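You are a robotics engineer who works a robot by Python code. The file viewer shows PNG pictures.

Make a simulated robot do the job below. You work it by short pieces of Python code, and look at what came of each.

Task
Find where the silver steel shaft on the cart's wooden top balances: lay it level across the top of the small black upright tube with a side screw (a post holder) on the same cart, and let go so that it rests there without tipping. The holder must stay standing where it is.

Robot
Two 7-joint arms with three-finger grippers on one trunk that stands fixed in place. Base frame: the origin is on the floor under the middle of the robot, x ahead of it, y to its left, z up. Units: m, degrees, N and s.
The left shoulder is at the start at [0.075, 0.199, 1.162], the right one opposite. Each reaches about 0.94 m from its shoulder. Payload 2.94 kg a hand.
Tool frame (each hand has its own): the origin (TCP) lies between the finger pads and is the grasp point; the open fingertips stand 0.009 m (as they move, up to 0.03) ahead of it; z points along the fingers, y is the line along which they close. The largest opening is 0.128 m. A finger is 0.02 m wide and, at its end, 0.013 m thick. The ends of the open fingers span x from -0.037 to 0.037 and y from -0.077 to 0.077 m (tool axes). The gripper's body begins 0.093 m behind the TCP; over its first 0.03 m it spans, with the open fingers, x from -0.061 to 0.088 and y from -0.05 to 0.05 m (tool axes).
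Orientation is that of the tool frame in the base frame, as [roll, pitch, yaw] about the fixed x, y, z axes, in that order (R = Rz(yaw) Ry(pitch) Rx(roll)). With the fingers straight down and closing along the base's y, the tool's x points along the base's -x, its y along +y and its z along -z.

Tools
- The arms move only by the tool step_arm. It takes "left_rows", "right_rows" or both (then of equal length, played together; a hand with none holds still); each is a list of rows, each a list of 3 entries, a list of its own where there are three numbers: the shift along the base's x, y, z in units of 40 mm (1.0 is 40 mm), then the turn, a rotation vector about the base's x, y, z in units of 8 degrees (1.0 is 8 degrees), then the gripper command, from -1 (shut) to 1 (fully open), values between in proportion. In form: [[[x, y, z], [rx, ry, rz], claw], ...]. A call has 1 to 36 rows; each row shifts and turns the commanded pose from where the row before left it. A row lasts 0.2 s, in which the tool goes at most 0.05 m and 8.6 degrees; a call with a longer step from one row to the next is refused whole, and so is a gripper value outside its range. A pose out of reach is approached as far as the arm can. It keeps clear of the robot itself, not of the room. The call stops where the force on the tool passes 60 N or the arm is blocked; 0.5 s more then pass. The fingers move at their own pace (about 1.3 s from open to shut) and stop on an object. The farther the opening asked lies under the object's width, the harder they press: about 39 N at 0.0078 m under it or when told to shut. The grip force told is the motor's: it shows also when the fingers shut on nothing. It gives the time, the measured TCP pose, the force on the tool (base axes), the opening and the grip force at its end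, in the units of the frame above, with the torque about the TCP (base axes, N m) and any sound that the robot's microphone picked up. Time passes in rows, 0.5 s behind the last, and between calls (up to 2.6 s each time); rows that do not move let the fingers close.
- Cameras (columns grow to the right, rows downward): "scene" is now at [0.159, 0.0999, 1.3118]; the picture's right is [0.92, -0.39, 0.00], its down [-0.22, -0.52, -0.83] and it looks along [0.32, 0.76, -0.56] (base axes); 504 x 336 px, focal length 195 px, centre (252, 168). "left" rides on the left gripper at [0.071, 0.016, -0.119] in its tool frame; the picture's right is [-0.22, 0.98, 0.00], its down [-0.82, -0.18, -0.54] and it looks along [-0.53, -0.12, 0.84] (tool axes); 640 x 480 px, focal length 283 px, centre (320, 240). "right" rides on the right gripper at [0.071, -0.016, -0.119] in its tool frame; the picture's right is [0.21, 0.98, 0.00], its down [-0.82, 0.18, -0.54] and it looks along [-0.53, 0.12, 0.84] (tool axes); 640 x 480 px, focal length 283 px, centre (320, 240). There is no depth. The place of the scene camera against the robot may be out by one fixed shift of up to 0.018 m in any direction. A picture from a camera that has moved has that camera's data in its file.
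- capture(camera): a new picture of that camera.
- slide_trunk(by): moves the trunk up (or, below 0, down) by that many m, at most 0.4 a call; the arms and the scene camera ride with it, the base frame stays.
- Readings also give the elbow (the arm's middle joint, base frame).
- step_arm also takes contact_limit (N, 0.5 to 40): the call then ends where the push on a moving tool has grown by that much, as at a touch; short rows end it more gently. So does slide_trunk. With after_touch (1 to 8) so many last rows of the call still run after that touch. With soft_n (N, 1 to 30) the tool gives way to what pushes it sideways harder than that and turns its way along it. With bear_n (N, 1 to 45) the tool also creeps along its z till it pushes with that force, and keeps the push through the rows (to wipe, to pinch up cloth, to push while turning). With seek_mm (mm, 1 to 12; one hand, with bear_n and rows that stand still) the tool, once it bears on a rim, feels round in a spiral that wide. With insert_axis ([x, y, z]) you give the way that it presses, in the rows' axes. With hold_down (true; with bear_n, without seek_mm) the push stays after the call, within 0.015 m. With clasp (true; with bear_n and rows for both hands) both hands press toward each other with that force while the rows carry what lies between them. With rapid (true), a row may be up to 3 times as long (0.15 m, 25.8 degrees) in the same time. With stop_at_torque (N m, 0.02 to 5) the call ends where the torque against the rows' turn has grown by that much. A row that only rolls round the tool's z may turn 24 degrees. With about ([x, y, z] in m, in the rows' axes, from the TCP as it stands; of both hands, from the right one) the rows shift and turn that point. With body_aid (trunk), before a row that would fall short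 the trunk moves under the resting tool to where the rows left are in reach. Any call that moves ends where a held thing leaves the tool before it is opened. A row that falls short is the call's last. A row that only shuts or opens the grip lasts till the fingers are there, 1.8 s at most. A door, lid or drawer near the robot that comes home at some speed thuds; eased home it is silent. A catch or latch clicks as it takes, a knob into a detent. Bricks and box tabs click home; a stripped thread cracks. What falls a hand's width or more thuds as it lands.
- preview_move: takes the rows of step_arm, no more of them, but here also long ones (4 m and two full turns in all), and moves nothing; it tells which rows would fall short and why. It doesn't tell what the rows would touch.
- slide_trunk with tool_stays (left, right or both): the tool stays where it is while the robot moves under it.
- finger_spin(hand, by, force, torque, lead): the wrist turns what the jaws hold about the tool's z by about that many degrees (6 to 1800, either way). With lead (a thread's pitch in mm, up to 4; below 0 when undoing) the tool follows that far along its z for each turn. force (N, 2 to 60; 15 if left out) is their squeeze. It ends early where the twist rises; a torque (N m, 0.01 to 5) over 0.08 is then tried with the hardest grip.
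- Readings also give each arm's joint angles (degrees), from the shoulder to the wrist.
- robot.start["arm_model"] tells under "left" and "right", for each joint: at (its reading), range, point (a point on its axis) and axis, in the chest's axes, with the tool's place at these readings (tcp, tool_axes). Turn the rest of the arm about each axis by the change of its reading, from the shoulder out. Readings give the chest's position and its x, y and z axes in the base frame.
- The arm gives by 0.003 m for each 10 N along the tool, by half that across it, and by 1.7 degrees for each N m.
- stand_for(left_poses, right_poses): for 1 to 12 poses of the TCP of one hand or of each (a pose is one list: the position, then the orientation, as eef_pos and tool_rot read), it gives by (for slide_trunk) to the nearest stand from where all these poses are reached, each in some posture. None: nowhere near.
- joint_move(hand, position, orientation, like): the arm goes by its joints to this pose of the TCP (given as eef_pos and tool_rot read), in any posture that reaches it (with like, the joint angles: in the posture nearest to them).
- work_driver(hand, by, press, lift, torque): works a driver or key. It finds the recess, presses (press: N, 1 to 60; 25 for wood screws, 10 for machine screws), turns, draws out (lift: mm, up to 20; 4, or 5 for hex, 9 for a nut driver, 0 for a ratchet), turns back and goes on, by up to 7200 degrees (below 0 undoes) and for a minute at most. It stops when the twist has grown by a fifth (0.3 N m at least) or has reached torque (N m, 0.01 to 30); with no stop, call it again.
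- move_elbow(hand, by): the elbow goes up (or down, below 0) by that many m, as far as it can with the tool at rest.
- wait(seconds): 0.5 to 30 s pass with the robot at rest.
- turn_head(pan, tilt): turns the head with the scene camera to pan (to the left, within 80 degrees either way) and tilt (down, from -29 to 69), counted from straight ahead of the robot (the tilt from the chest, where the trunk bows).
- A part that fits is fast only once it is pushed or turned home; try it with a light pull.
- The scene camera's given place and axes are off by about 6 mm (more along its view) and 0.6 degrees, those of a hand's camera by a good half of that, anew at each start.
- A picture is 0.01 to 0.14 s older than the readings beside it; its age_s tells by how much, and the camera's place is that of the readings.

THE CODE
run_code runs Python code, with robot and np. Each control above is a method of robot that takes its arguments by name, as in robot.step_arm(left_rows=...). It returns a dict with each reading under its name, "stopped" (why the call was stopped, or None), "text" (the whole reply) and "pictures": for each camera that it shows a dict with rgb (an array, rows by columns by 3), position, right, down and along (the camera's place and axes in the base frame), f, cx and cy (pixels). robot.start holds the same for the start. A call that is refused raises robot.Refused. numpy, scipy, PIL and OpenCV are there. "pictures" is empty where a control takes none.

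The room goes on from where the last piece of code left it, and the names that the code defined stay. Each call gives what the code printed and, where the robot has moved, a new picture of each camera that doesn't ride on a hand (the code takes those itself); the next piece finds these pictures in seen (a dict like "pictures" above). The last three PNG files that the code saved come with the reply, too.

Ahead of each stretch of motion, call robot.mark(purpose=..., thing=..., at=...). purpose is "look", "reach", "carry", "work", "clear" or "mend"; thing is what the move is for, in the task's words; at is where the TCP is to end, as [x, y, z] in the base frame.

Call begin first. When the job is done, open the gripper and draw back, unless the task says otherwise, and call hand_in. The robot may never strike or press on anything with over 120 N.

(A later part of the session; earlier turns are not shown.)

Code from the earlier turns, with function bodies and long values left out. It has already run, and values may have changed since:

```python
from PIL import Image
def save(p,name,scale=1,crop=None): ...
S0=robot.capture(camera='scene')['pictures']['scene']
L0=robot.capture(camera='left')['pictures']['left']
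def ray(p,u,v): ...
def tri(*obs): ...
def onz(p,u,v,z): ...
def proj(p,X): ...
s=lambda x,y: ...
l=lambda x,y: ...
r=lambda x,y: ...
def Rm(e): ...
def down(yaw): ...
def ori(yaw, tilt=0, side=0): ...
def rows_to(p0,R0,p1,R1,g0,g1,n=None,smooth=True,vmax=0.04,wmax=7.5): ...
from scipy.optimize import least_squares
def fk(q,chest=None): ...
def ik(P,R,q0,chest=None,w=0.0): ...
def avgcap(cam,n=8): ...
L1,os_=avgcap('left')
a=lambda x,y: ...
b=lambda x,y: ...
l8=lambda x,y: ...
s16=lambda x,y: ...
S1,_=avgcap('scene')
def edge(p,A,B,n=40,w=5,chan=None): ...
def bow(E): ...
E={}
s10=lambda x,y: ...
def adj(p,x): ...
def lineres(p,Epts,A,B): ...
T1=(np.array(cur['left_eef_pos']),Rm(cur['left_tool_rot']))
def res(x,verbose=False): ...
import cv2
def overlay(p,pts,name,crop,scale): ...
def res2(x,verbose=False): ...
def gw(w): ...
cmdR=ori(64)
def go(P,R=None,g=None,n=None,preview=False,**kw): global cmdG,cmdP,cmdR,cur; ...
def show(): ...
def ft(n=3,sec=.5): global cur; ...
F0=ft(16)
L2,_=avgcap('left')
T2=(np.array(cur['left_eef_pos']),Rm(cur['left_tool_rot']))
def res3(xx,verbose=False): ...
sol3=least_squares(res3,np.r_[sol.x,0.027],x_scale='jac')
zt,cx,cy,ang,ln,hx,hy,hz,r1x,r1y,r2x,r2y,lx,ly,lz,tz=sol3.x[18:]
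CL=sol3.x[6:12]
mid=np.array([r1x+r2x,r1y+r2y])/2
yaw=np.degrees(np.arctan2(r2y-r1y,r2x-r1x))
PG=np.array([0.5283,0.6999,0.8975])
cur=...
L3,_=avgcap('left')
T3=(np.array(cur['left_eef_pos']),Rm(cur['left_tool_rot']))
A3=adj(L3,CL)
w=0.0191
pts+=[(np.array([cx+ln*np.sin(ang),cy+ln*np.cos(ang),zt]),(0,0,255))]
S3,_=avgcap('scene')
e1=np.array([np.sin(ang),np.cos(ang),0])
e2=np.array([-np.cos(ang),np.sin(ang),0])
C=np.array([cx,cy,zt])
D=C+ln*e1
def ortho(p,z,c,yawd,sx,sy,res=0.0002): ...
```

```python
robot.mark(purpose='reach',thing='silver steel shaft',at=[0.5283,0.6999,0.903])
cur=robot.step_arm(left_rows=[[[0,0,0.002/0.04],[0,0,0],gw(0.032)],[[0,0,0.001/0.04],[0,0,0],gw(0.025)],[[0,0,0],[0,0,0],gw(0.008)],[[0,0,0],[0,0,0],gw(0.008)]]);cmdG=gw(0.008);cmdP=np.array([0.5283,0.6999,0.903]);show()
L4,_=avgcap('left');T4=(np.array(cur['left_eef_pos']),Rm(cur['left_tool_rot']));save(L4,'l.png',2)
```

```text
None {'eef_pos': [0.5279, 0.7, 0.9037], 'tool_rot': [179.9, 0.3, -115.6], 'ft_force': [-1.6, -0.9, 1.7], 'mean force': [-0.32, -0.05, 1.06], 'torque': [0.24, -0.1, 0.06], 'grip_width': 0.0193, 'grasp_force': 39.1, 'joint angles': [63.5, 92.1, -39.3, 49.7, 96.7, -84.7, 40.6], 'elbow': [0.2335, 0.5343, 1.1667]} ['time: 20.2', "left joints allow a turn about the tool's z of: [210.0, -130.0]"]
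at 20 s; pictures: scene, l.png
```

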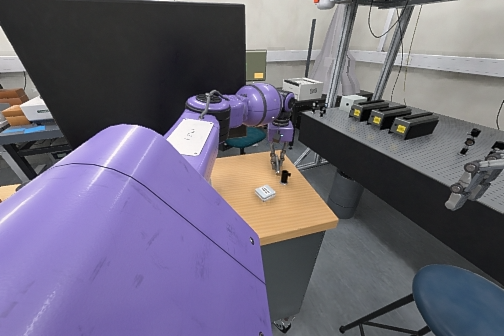

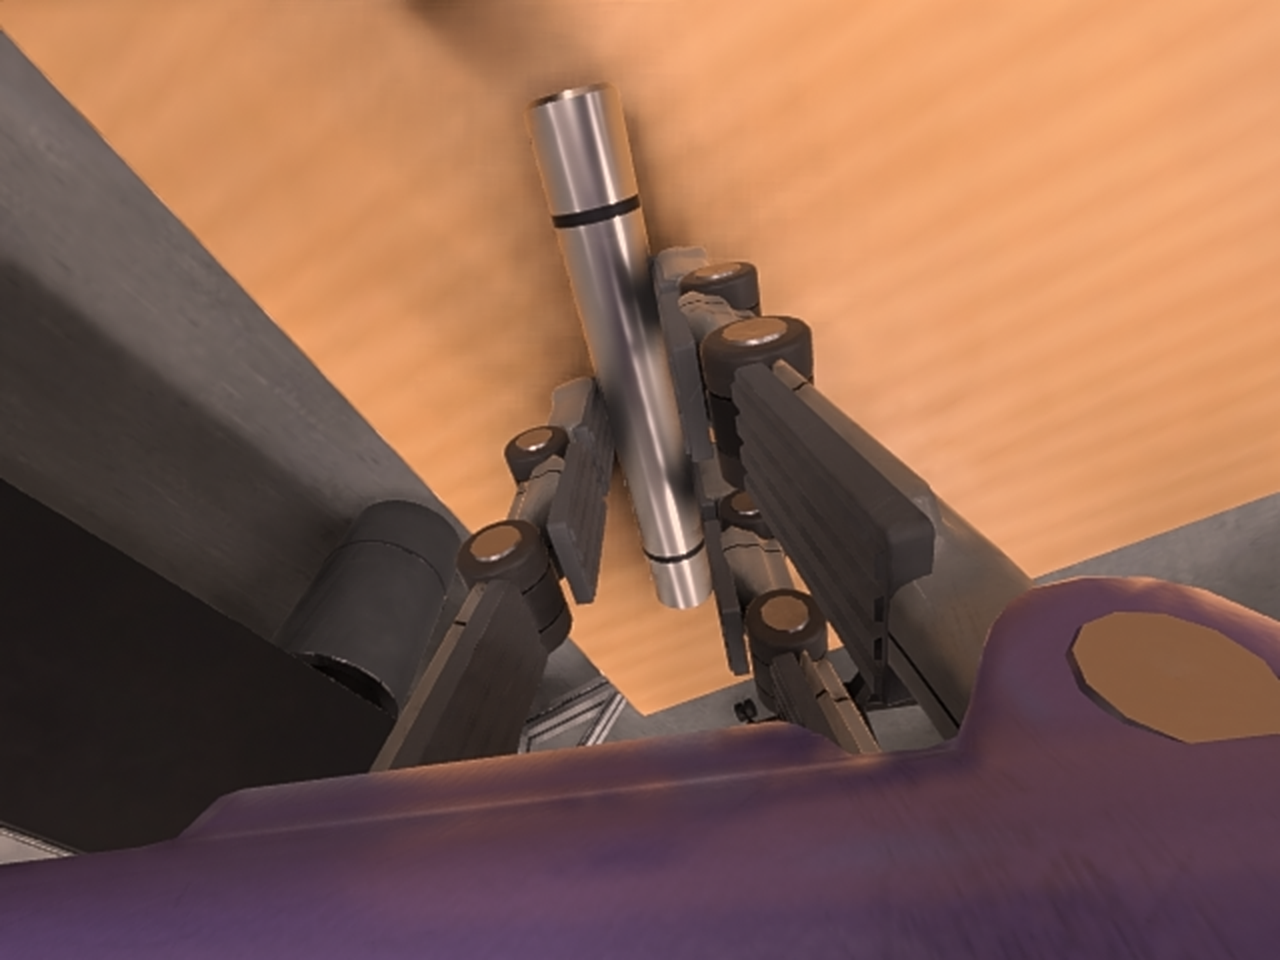

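```python
# holder relative to shaft, from the one picture that shows both
def res4(xx): return np.r_[res3(xx),(xx[18]-0.870)/0.0005]
sol4=least_squares(res4,sol3.x,x_scale='jac');print(sol4.x,sol4.cost)
zt,cx,cy,ang,ln,hx,hy,hz,r1x,r1y,r2x,r2y,lx,ly,lz,tz=sol4.x[18:];CL4=sol4.x[6:12]
mid4=np.array([r1x+r2x,r1y+r2y])/2;print('mid',mid4,'holder',hx,hy,hz)
A1=adj(L1,CL4);A0=adj(L0,CL4);SS=adj(S1,sol4.x[:6])
print('knob',tri((A1,221.5,71.5),(A0,410+303/8,120+450/8),(SS,289.7,174.5)))
P5=np.array([hx,hy,0.903+(hz-zt)+0.016])
def path_rows(pts,g): return [[list(map(float,(pts[i+1]-pts[i])/0.04)),[0,0,0],float(g)] for i in range(len(pts)-1)]
sm=lambda t:(lambda u:3*u**2-2*u**3)(np.clip(t,0,1))
t=np.linspace(0,1,15);d=P5-cmdP
pts=cmdP+np.c_[d[0]*sm((t-.3)/.7),d[1]*sm((t-.3)/.7),d[2]*sm(t/.55)]
print(pts)
rows=path_rows(pts,cmdG);print(robot.preview_move(left_rows=rows)['text'])
robot.mark(purpose='carry',thing='silver steel shaft',at=list(map(float,P5)))
cur=robot.step_arm(left_rows=rows);cmdP=P5;show()
L5,_=avgcap('left');save(L5,'l.png',2);S5,_=avgcap('scene');save(S5,'b.png',14,(255,130,320,200))
```

```text
[ 2.1938 -7.2008 -7.5793  0.5696  0.1416 -0.2079 -2.535   3.9885  6.7331
  0.0586  0.2178 -0.2955  1.8009  1.5735 -1.6234  0.073   0.3859 -0.0878
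  0.8696  0.5601  0.3662  0.1306  0.4577  0.4972  0.5869  0.9193  0.5069
  0.6551  0.5477  0.742   0.4008  0.5488  0.8921  0.0249] 23.082954533996425
mid [0.5273 0.6985] holder 0.4971940170031267 0.5869342334352659 0.9192652916383305
knob (array([0.5091, 0.5737, 0.9132]), [0.0004977068344350051, 0.0007543023976631691, 0.00025784013730636117])
[[0.5283 0.6999 0.903 ]
 [0.5283 0.6999 0.906 ]
 [0.5283 0.6999 0.914 ]
 [0.5283 0.6999 0.9251]
 [0.5283 0.6999 0.9377]
 [0.5277 0.6978 0.9501]
 [0.5255 0.6899 0.9605]
 [0.5221 0.6775 0.9671]
 [0.5179 0.6621 0.9687]
 [0.5132 0.6451 0.9687]
 [0.5085 0.628  0.9687]
 [0.5042 0.6122 0.9687]
 [0.5006 0.5991 0.9687]
 [0.4981 0.5902 0.9687]
 [0.4972 0.5869 0.9687]]
every row is in reach
None {'eef_pos': [0.4973, 0.5849, 0.9688], 'tool_rot': [179.9, -0.3, -115.5], 'ft_force': [0.1, 0.0, -2.7], 'torque': [0.0, 0.01, -0.02], 'grip_width': 0.0193, 'grasp_force': 38.6, 'joint angles': [52.7, 111.8, -37.3, 84.2, 111.2, -77.4, 60.9], 'elbow': [0.1677, 0.5347, 1.2705]} ['time: 23.3', "left joints allow a turn about the tool's z of: [230.0, -110.0]"]
at 23 s; pictures: scene, l.png, b.png
```

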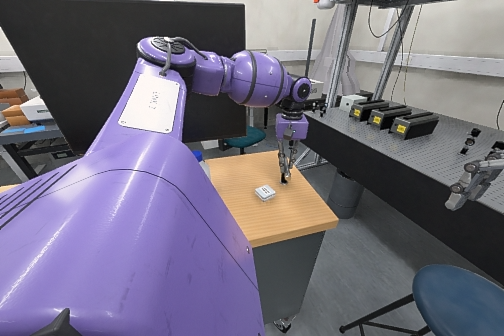

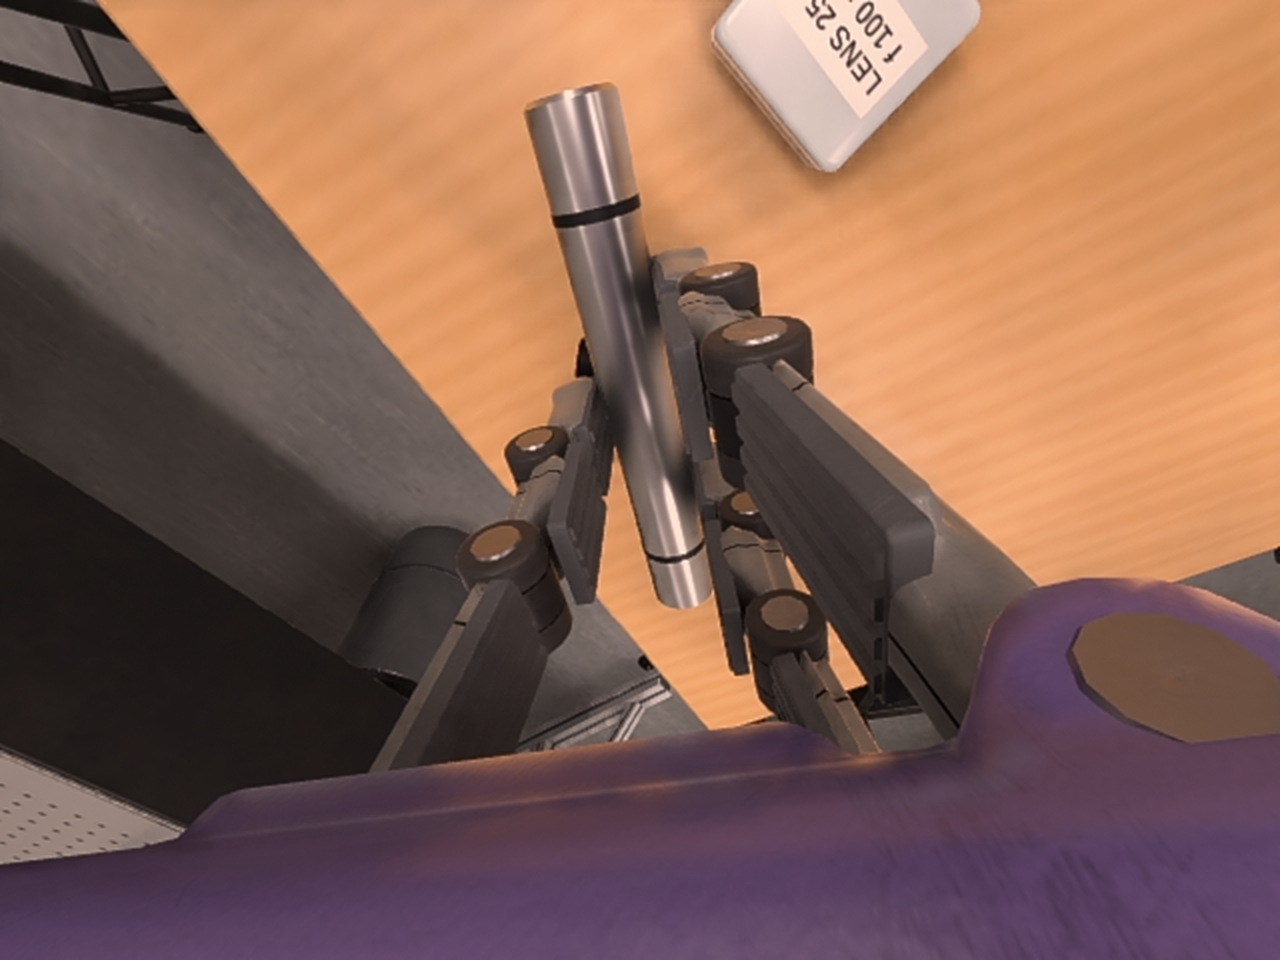

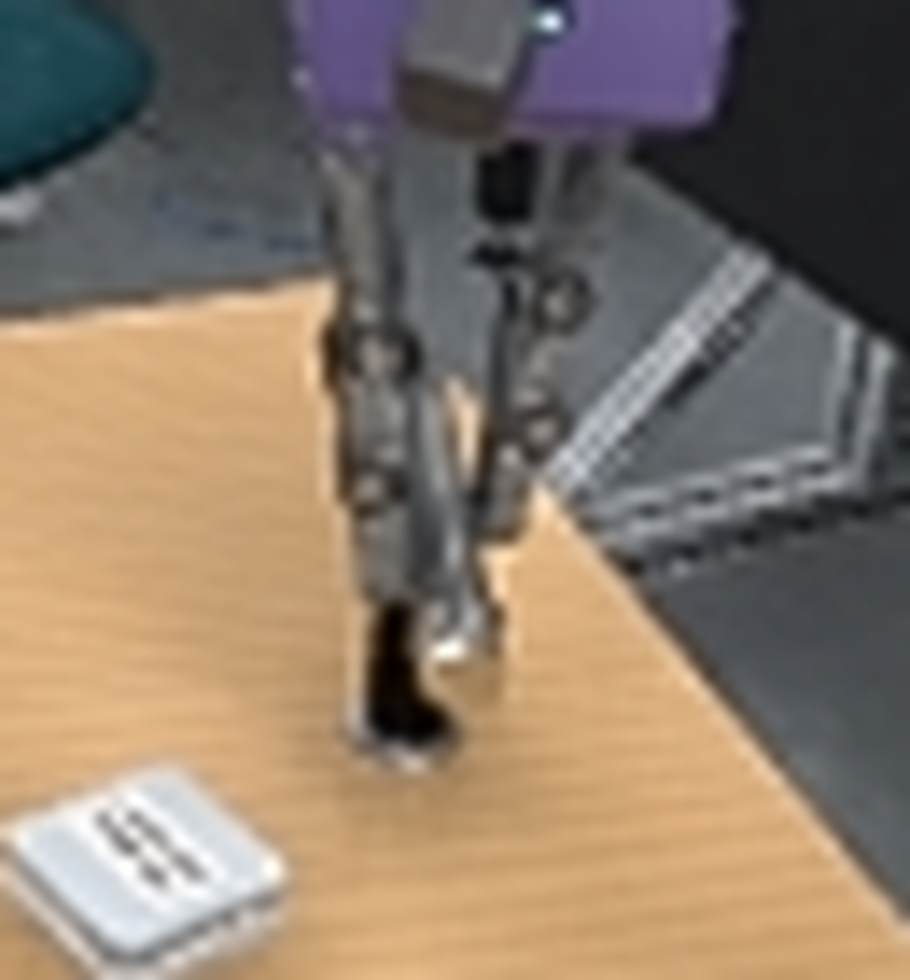

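```python
F1=ft(24);show()
u=np.array([np.cos(np.radians(64.7)),np.sin(np.radians(64.7)),0]);v=np.array([-u[1],u[0],0])
for nm,base in (('zero',np.zeros(6)),('base',F0.mean(0))):
    m=F1.mean(0)-base;W=-m[2]
    print(nm,'W',W,'along',m[3:]@v/W,'lateral',-m[3:]@u/W)
```

```text
mean [-0.0354  0.0263 -3.36    0.0188 -0.0012  0.0029] sd [0.2325 0.2222 0.2312 0.0249 0.0186 0.0197] t 35.5
None {'eef_pos': [0.4975, 0.5849, 0.9684], 'tool_rot': [179.9, -0.3, -115.5], 'ft_force': [-0.9, 0.7, -2.8], 'mean force': [0.17, -0.45, -3.1], 'torque': [0.02, 0.02, 0.0], 'grip_width': 0.0193, 'grasp_force': 39.0, 'joint angles': [52.8, 111.7, -37.3, 84.2, 111.2, -77.5, 60.9], 'elbow': [0.1704, 0.5377, 1.2675]} ['time: 35.5']
zero W 3.36 along -0.0052040908140992825 lateral -0.0020484692712600845
base W 3.47125 along -0.002459483595730009 lateral -0.001959203074581452
at 36 s; pictures: scene
```

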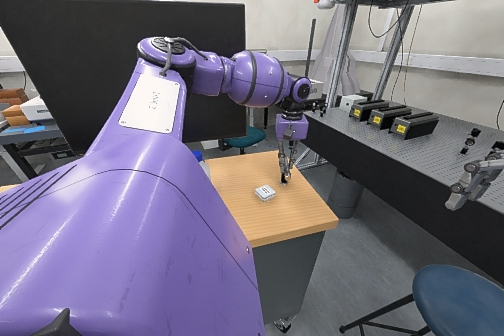

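```python
L5,_=avgcap('left');T5=(np.array(cur['left_eef_pos']),Rm(cur['left_tool_rot']));A5=adj(L5,CL4)
E['L5b']=edge(L5,(52,5),(250,240));E['L5b2']=edge(L5,(304,306),(350,360))
e1=np.array([np.sin(ang),np.cos(ang),0]);e2=np.array([-np.cos(ang),np.sin(ang),0]);C=np.array([cx,cy,zt]);D=C+ln*e1
for nm,p,k in (('L1',A1,'L1b'),('L5',A5,'L5b'),('L5',A5,'L5b2'),('L0',A0,'L0b')):
    X=np.array([onz(p,*q,zt) for q in E[k]])-C;kk=np.polyfit(X@e1,X@e2,1);print(nm,np.polyval(kk,[0.1,0.22,0.4]))
print('corner',onz(A1,332,330.5,zt),onz(A5,354.5,365,zt))
Hh=np.array([hx,hy,hz])
zax=T5[0][2]-(0.9035-zt-0.01)
c1=onz(A5,298,105.5,zax);c2=onz(A5,337,272.5,zax);print('shaft in L5',c1,c2,np.linalg.norm(c1-c2),'mid rel holder',((c1+c2)/2-Hh)@u,((c1+c2)/2-Hh)@v)
Image.fromarray(np.vstack([np.hstack([ortho(p,lz,(0.415,0.55),64.7,.05,.05,0.0002) for p in (A0,A5)]),np.hstack([ortho(p,0.912,(hx,hy),64.7,.05,.05,0.0002) for p in (A1,A5)]),ortho(A5,zax,(hx,hy),64.7,.1,.03)])).save('a.png')
```

```text
L1 [0.0002 0.0003 0.0004]
L5 [-0.001  -0.0011 -0.0012]
L5 [ 0.0003 -0.0005 -0.0017]
L0 [-0.0006 -0.0005 -0.0004]
corner [0.6174 0.819  0.8696] [0.62   0.8121 0.8696]
shaft in L5 [0.4783 0.5412 0.9445] [0.5196 0.6285 0.9445] 0.09663260384902916 mid rel holder -0.0011182763372387713 -0.0024819108881212245
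at 36 s; pictures: a.png
```

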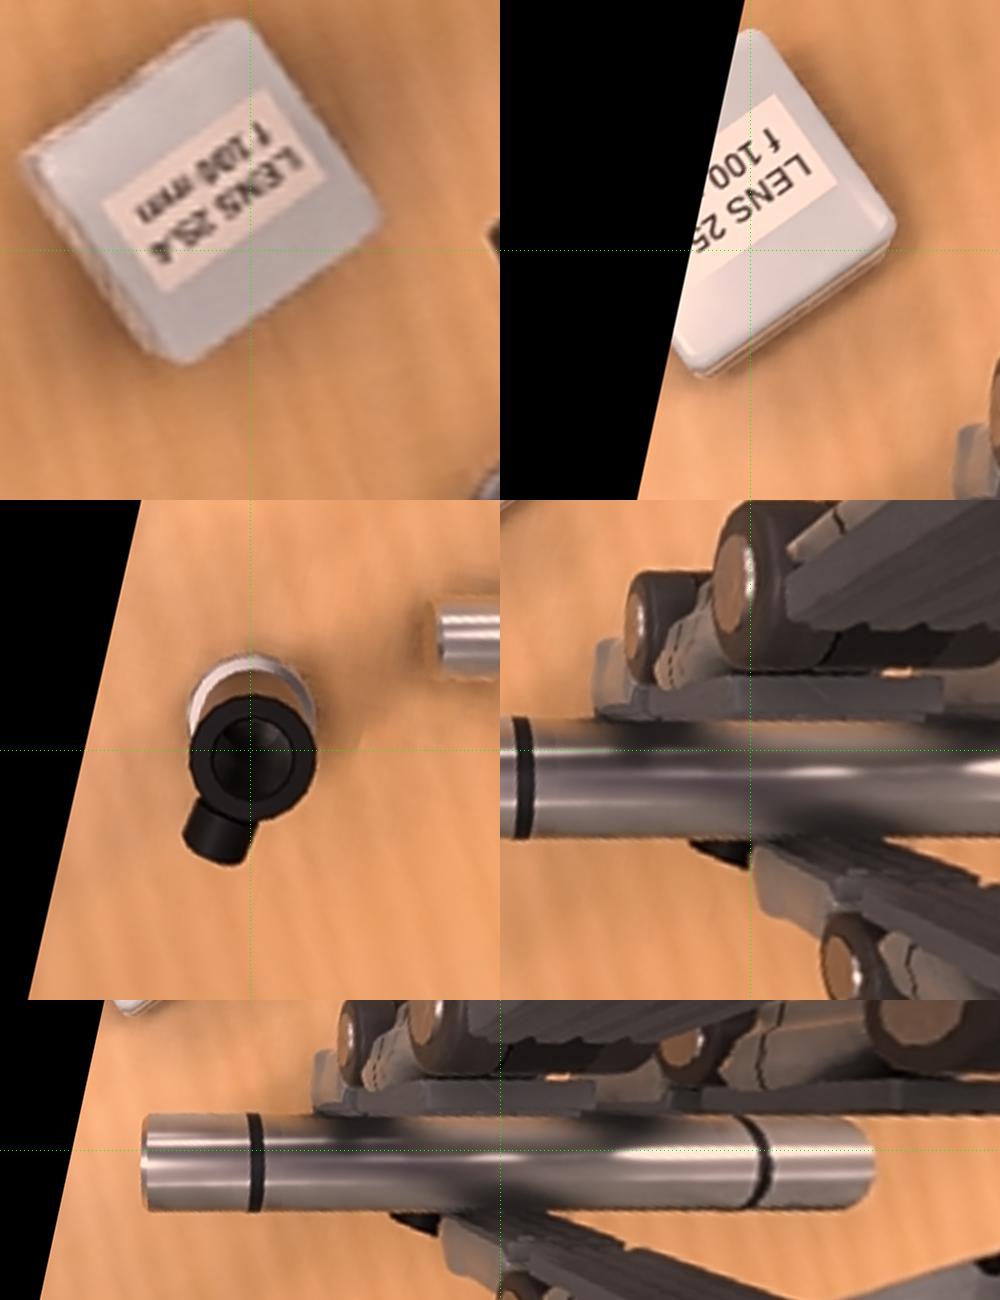

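```python
P6=cmdP+0.003*u+0.0013*v+np.array([0,0,-0.011])
robot.mark(purpose='carry',thing='silver steel shaft',at=[float(P6[0]),float(P6[1]),0.953])
rows=rows_to(cmdP,cmdR,P6,cmdR,cmdG,cmdG,n=4,smooth=False)+[[[0,0,-0.0005/0.04],[0,0,0],cmdG]]*18
cur=robot.step_arm(left_rows=rows,contact_limit=2.5);show()
F=ft(1,1.0);show()
L6,_=avgcap('left');save(L6,'l.png',2);S6,_=avgcap('scene');save(S6,'b.png',14,(255,130,320,200))
```

```text
stopped in row 13 (left hand): the force on the tool changed by as much as was asked; the commanded pose now lies on the row's line, as far along as the tool got {'eef_pos': [0.4964, 0.5902, 0.9543], 'tool_rot': [179.9, -0.3, -115.5], 'ft_force': [-0.8, -0.3, -2.5], 'torque': [0.01, -0.03, -0.01], 'grip_width': 0.0193, 'grasp_force': 39.5, 'joint angles': [51.9, 110.8, -37.9, 83.7, 110.8, -76.0, 60.5], 'elbow': [0.1713, 0.5396, 1.2613]} ['time: 38.6', "left joints allow a turn about the tool's z of: [230.0, -110.0]", "stopped in row 13 (left hand): the force on the tool changed by as much as was asked; the commanded pose now lies on the row's line, as far along as the tool got"]
mean [ 0.23  0.17 -2.89  0.06 -0.01 -0.01] sd [0. 0. 0. 0. 0. 0.] t 39.6
None {'eef_pos': [0.4964, 0.5902, 0.9543], 'tool_rot': [179.9, -0.3, -115.5], 'ft_force': [-0.3, -0.2, -2.2], 'mean force': [0.23, 0.17, -2.89], 'torque': [0.06, -0.01, -0.01], 'grip_width': 0.0193, 'grasp_force': 39.5, 'joint angles': [51.9, 110.8, -37.9, 83.7, 110.8, -76.0, 60.5], 'elbow': [0.1713, 0.5396, 1.2613]} ['time: 39.6']
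at 40 s; pictures: scene, l.png, b.png
```

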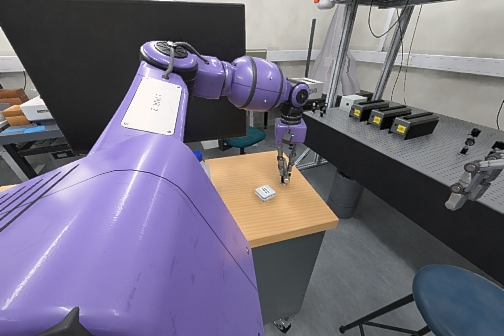

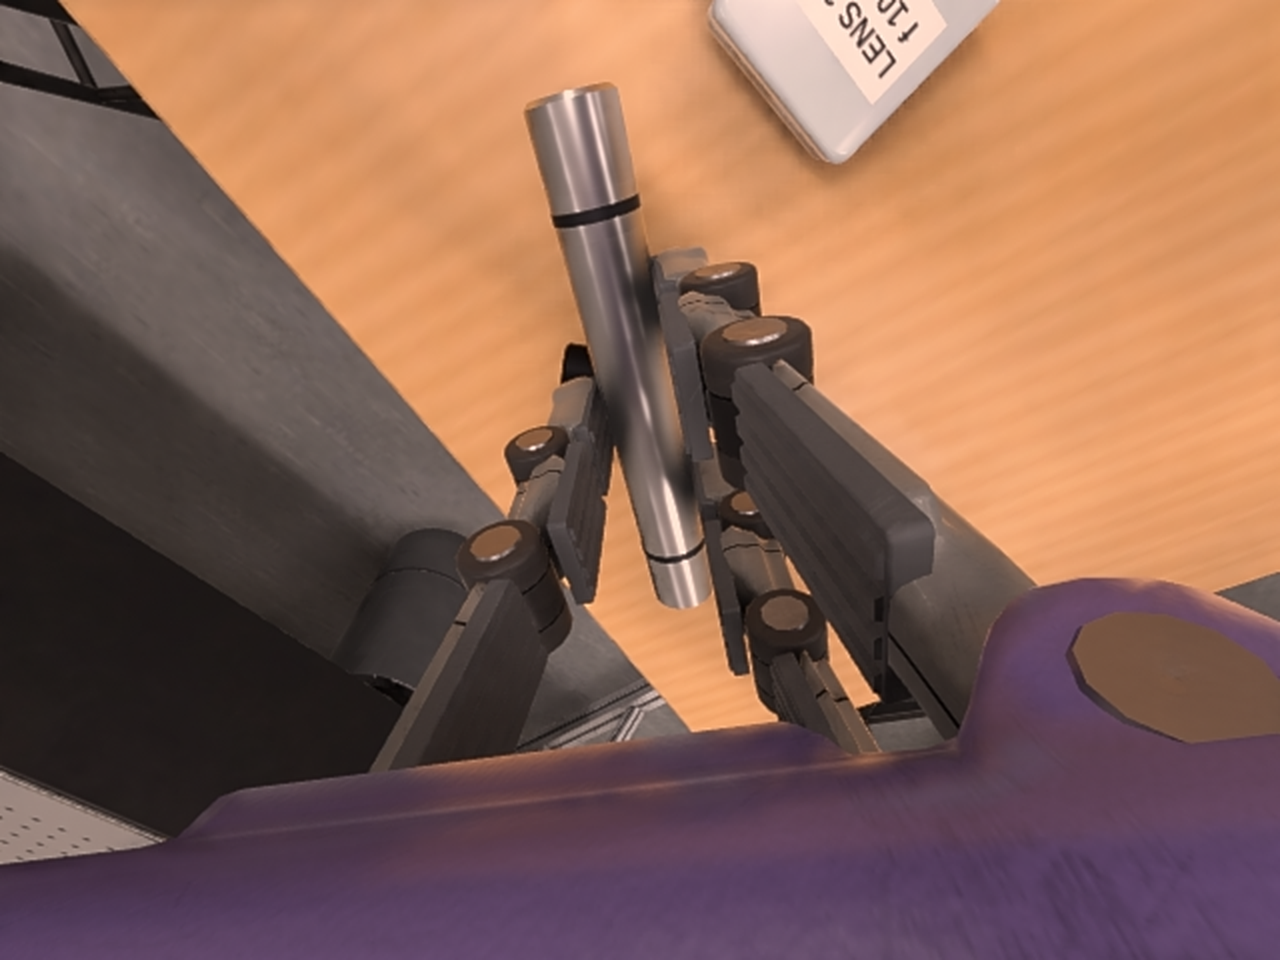

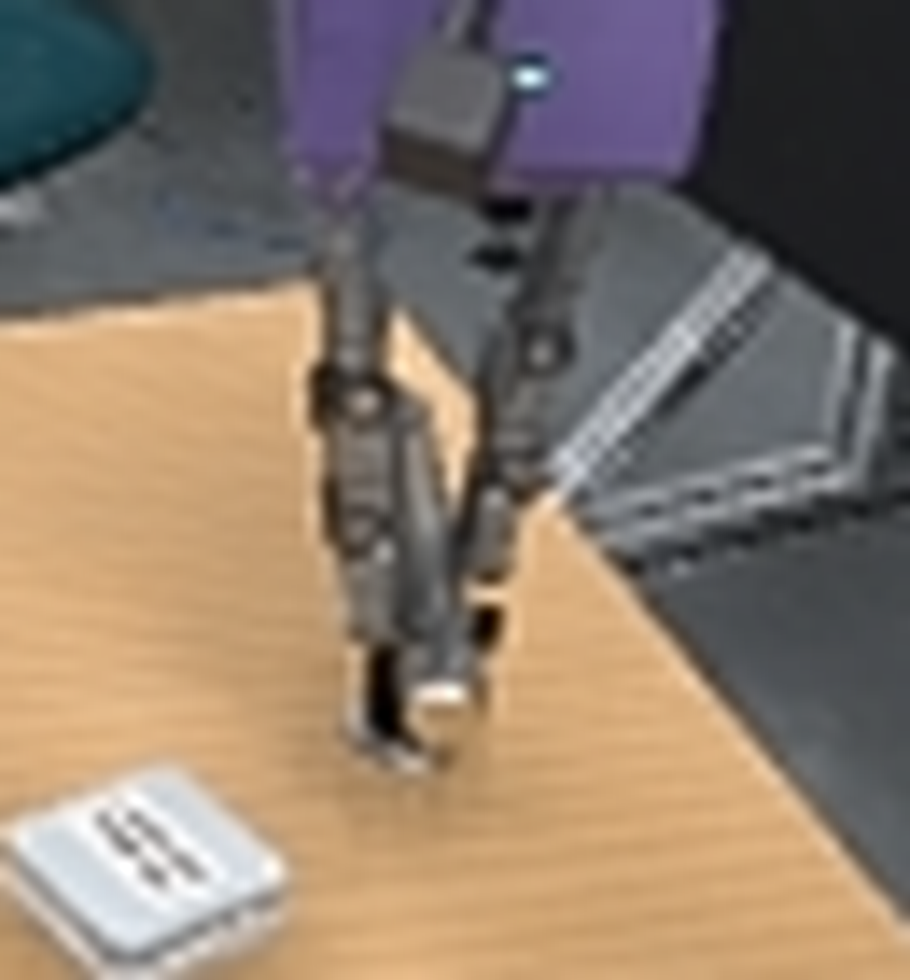

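```python
robot.mark(purpose='carry',thing='silver steel shaft',at=[0.4964,0.5902,0.9535])
cur=robot.step_arm(left_rows=[[[0,0,-0.0004/0.04],[0,0,0],cmdG]]*2+[[[0,0,0],[0,0,0],cmdG]]*3);show()
F=ft(4);show()
L6,_=avgcap('left');A6=adj(L6,CL4);T6=(np.array(cur['left_eef_pos']),Rm(cur['left_tool_rot']))
zax=T6[0][2]-(0.9035-zt-0.01)
c1=onz(A6,298,105.5,zax);c2=onz(A6,337,272.5,zax);print('mid rel holder',((c1+c2)/2-Hh)@u,((c1+c2)/2-Hh)@v)
Image.fromarray(np.vstack([np.hstack([ortho(p,lz,(0.415,0.55),64.7,.05,.05,0.0002) for p in (A0,A6)]),np.hstack([ortho(p,0.912,(hx,hy),64.7,.05,.05,0.0002) for p in (A1,A6)]),ortho(A6,zax,(hx,hy),64.7,.1,.03)])).save('a.png')
```

```text
None {'eef_pos': [0.4964, 0.5902, 0.9543], 'tool_rot': [179.9, -0.3, -115.5], 'ft_force': [1.3, -0.2, -1.1], 'mean force': [-0.02, -0.26, -2.62], 'torque': [0.03, 0.0, 0.03], 'grip_width': 0.0193, 'grasp_force': 38.9, 'joint angles': [51.9, 110.8, -37.9, 83.7, 110.8, -76.0, 60.5], 'elbow': [0.1713, 0.5396, 1.2613]} ['time: 40.7', "left joints allow a turn about the tool's z of: [230.0, -110.0]"]
mean [ 0.0375  0.0175 -2.62   -0.0075 -0.0025  0.005 ] sd [0.3283 0.095  0.2529 0.0083 0.0179 0.0269] t 42.8
None {'eef_pos': [0.4965, 0.5902, 0.9543], 'tool_rot': [179.9, -0.3, -115.5], 'ft_force': [0.3, -0.9, -2.8], 'mean force': [-0.01, 0.09, -2.59], 'torque': [-0.02, 0.01, 0.02], 'grip_width': 0.0193, 'grasp_force': 39.4, 'joint angles': [51.9, 110.8, -37.9, 83.7, 110.8, -76.0, 60.5], 'elbow': [0.1713, 0.5396, 1.2613]} ['time: 42.8']
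mid rel holder 0.0030536659010987916 -3.625149174697729e-05
at 43 s; pictures: scene, a.png
```

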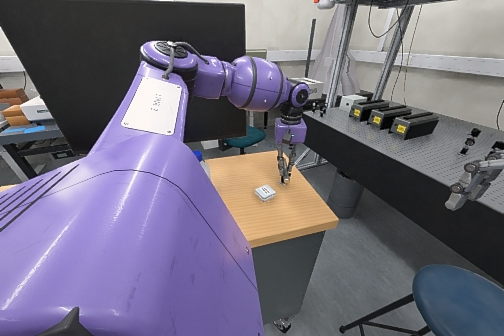

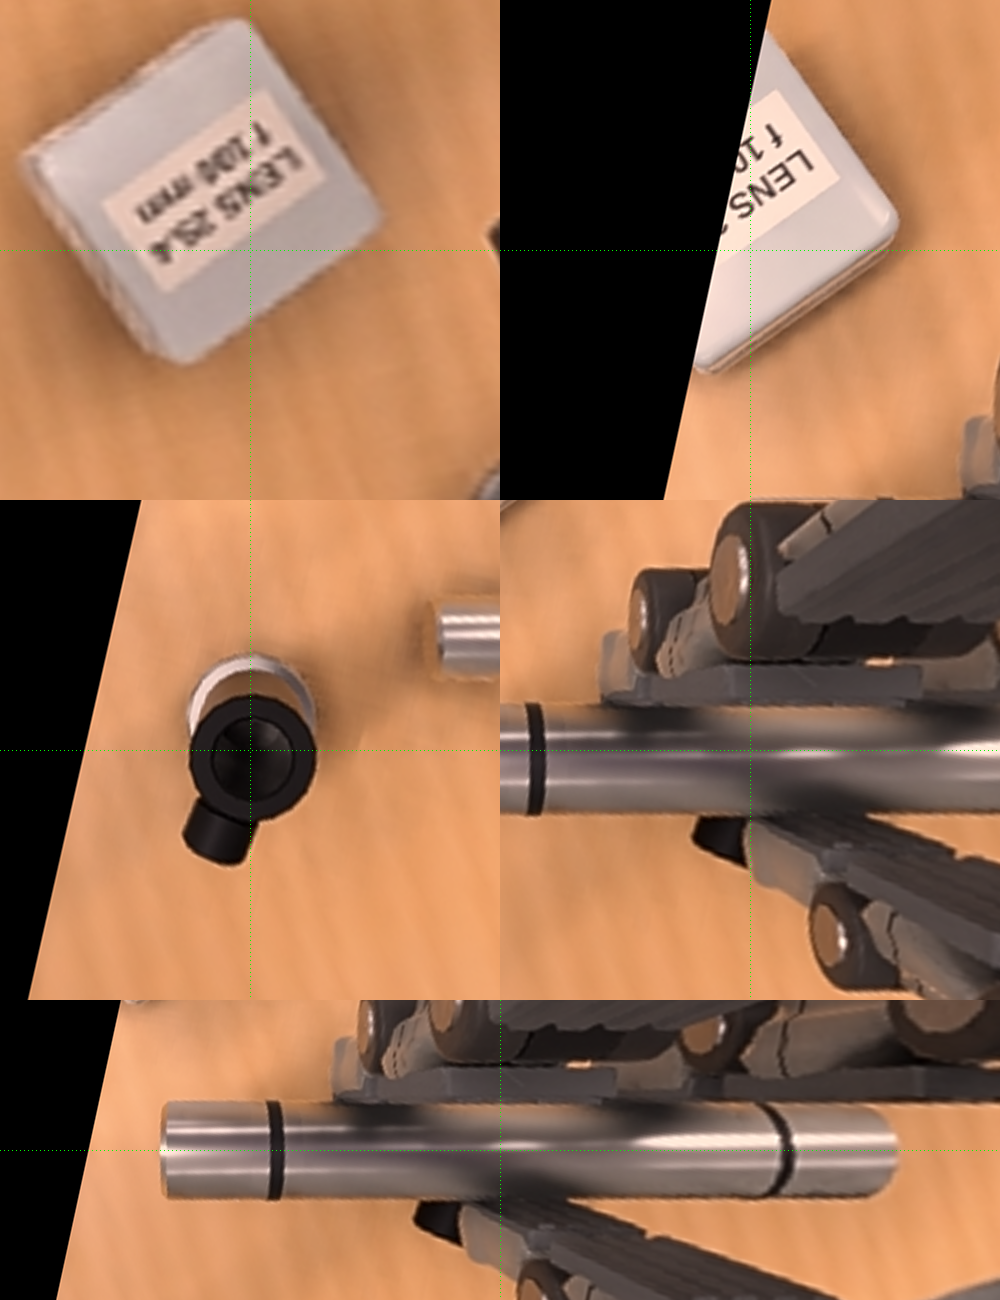

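```python
cur=robot.step_arm(left_rows=[[[0,0,-0.0003/0.04],[0,0,0],cmdG]]*3+[[[0,0,0],[0,0,0],cmdG]]*3);show()
F=ft(3);show()
```

```text
None {'eef_pos': [0.4965, 0.5902, 0.9542], 'tool_rot': [179.9, -0.3, -115.5], 'ft_force': [0.6, 0.7, 0.1], 'mean force': [-0.12, -0.16, -0.22], 'torque': [0.04, -0.02, 0.0], 'grip_width': 0.0193, 'grasp_force': 38.9, 'joint angles': [51.9, 110.8, -37.9, 83.7, 110.7, -75.9, 60.5], 'elbow': [0.1713, 0.5396, 1.2613]} ['time: 44.0', "left joints allow a turn about the tool's z of: [230.0, -110.0]"]
mean [-0.01    0.01   -0.1767  0.0367 -0.01   -0.0033] sd [0.2573 0.0816 0.231  0.0047 0.0216 0.0125] t 45.5
None {'eef_pos': [0.4965, 0.5902, 0.9542], 'tool_rot': [179.9, -0.3, -115.5], 'ft_force': [-0.5, -0.2, 0.2], 'mean force': [0.31, 0.01, -0.48], 'torque': [0.04, 0.0, 0.01], 'grip_width': 0.0193, 'grasp_force': 38.7, 'joint angles': [51.9, 110.8, -37.9, 83.7, 110.7, -75.9, 60.5], 'elbow': [0.1713, 0.5396, 1.2613]} ['time: 45.5']
at 46 s; pictures: scene
```

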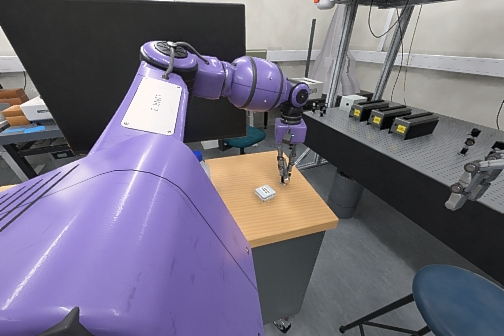

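```python
robot.mark(purpose='clear',thing='silver steel shaft',at=[0.4965,0.5902,0.9542])
cur=robot.step_arm(left_rows=[[[0,0,0],[0,0,0],gw(w)] for w in (0.0135,0.017,0.0205,0.024,0.0275)]);cmdG=gw(0.0275);show()
L7=robot.capture(camera='left')['pictures']['left']
F=ft(1,1.5);show()
L8,_=avgcap('left');save(L8,'l.png',2)
Image.fromarray(np.vstack([ortho(adj(p,CL4),zax,(hx,hy),64.7,.1,.03) for p in (L6,L7,L8)])).save('a.png')
```

```text
None {'eef_pos': [0.4971, 0.5908, 0.9522], 'tool_rot': [180.0, 0.0, -115.4], 'ft_force': [0.2, 0.1, 0.5], 'mean force': [0.07, 0.17, 0.65], 'torque': [0.0, 0.01, 0.0], 'grip_width': 0.0276, 'grasp_force': 0.0, 'joint angles': [51.8, 110.9, -38.0, 84.0, 110.6, -75.5, 60.6], 'elbow': [0.1713, 0.5396, 1.2613]} ['time: 47.4', "left joints allow a turn about the tool's z of: [230.0, -110.0]"]
mean [-0.07  0.04  0.08  0.    0.   -0.01] sd [0. 0. 0. 0. 0. 0.] t 48.9
None {'eef_pos': [0.4971, 0.5907, 0.9521], 'tool_rot': [180.0, 0.0, -115.4], 'ft_force': [-0.3, -0.6, -0.1], 'mean force': [-0.07, 0.04, 0.08], 'torque': [0.0, 0.0, -0.01], 'grip_width': 0.0276, 'grasp_force': 0.1, 'joint angles': [51.8, 110.9, -38.0, 84.0, 110.6, -75.5, 60.6], 'elbow': [0.1713, 0.5396, 1.2613]} ['time: 48.9']
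at 49 s; pictures: scene, l.png, a.png
```

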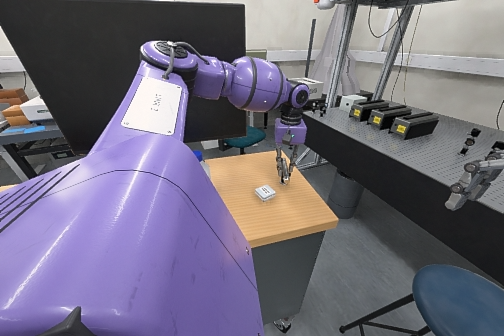

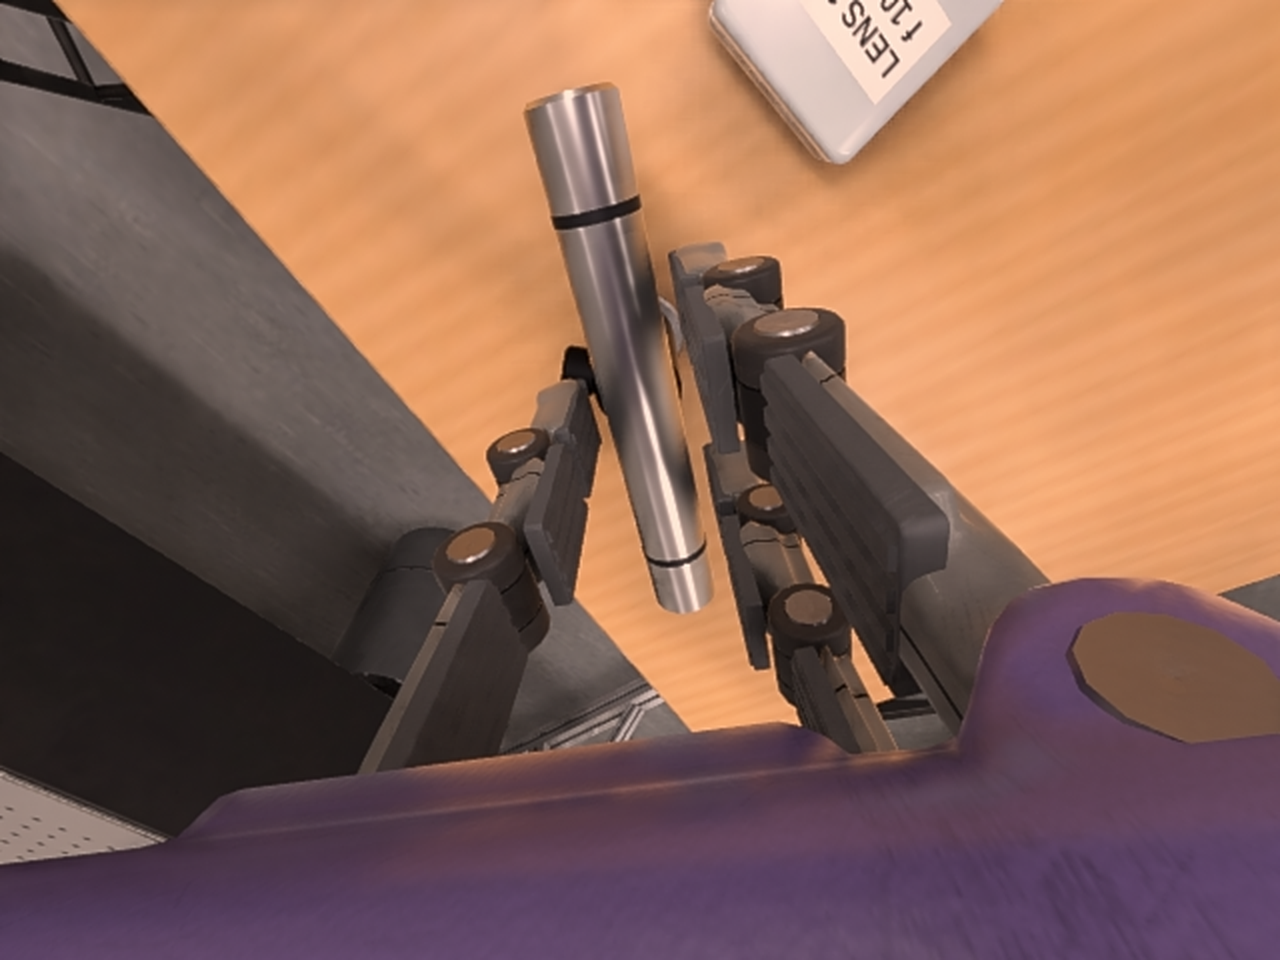

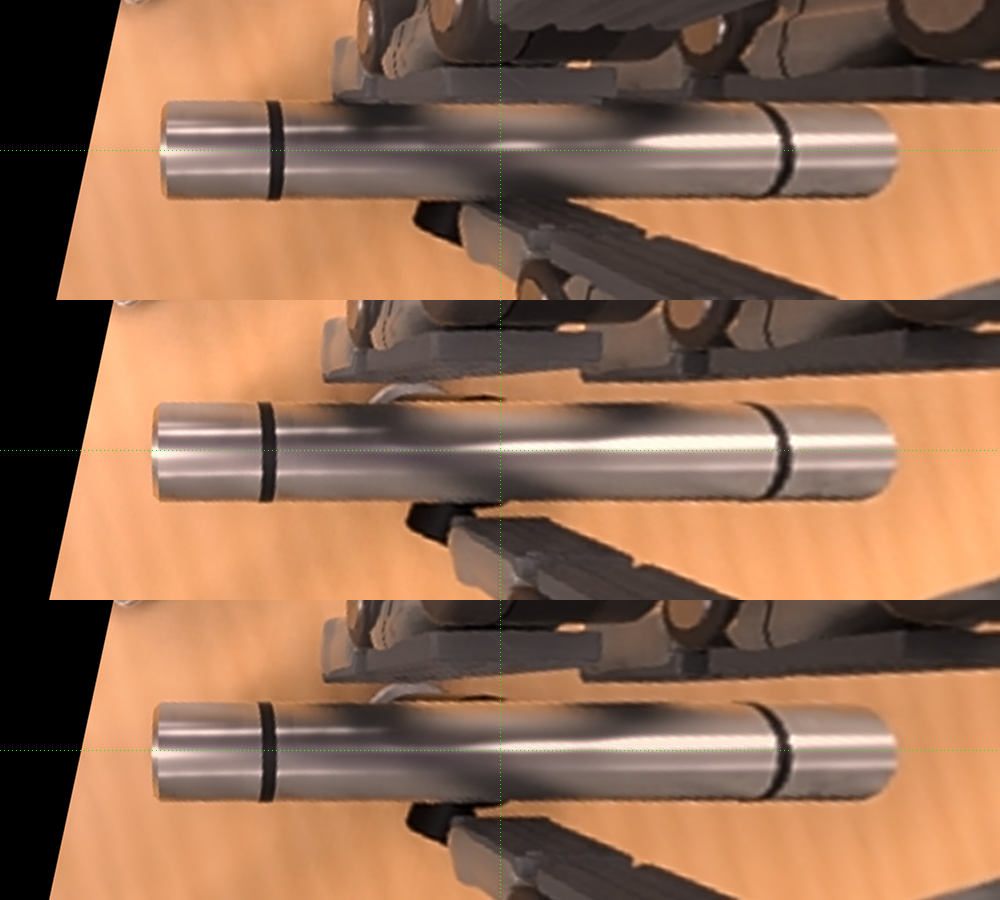

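```python
def ringc(p,box):
    x0,y0,x1,y1=box;g=p['rgb'][y0:y1,x0:x1,0].astype(float);w=np.clip(110-g,0,None)
    yy,xx=np.mgrid[y0:y1,x0:x1];return np.array([(w*xx).sum(),(w*yy).sum()])/w.sum()
for p in (L6,L7,L8,robot.capture(camera='left')['pictures']['left']): print(ringc(p,(270,94,326,118)),ringc(p,(318,268,357,287)))
```

```text
[297.6836 106.9064] [342.0997 276.6515]
[297.6824 107.3654] [335.8433 279.5184]
[297.9144 107.4826] [335.4379 279.4143]
[297.9603 107.4834] [335.3795 279.3648]
at 49 s; pictures: none, as the robot has not moved
```

```python
for i in range(2):
    cur=robot.wait(seconds=1.5);p,_=avgcap('left',4);print(ringc(p,(270,94,326,118)),ringc(p,(318,268,357,287)),cur['left_mean force'])
```

```text
[297.8507 107.4631] [335.6394 279.3794] [-0.01, 0.07, 0.04]
[297.9016 107.4591] [335.5349 279.3622] [-0.1, 0.12, -0.26]
at 52 s; pictures: scene
```

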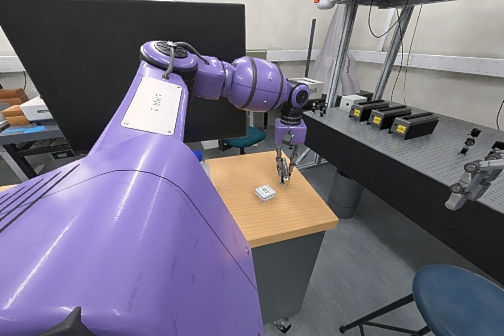

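```python
cmdP=np.array(cur['left_eef_pos'])
dz=[0.001,0.004,0.010,0.017,0.023,0.024,0.019,0.009,0.003]
ws=[0.04,0.052,0.064,0.078,0.092,0.106,0.12,0.128,0.128]
rows=[[[0,0,d/0.04],[0,0,0],gw(w)] for d,w in zip(dz,ws)]
pv=robot.preview_move(left_rows=rows)['text'];print(pv)
robot.mark(purpose='clear',thing='silver steel shaft',at=list(map(float,cmdP+[0,0,sum(dz)])))
if pv.startswith('every'):
    cur=robot.step_arm(left_rows=rows);show()
    cur=robot.wait(seconds=1.5)
L9,_=avgcap('left');save(L9,'l.png',2);save(L9,'a.png',5,(250,40,390,240));S9,_=avgcap('scene')
im=[Image.fromarray(p['rgb']).crop((245,140,310,205)).resize((650,650),Image.LANCZOS) for p in (S0,S9)]
Image.fromarray(np.hstack(im)).save('b.png')
```

```text
every row is in reach
None {'eef_pos': [0.4961, 0.5904, 1.0633], 'tool_rot': [-179.8, -0.2, -115.3], 'ft_force': [-0.5, 0.2, -0.3], 'torque': [-0.04, 0.01, 0.01], 'grip_width': 0.1276, 'grasp_force': 0.1, 'joint angles': [57.0, 113.7, -29.9, 79.3, 111.3, -90.5, 59.3], 'elbow': [0.1646, 0.5319, 1.2864]} ['time: 54.0', "left joints allow a turn about the tool's z of: [230.0, -110.0]"]
at 56 s; pictures: scene, l.png, a.png, b.png
```

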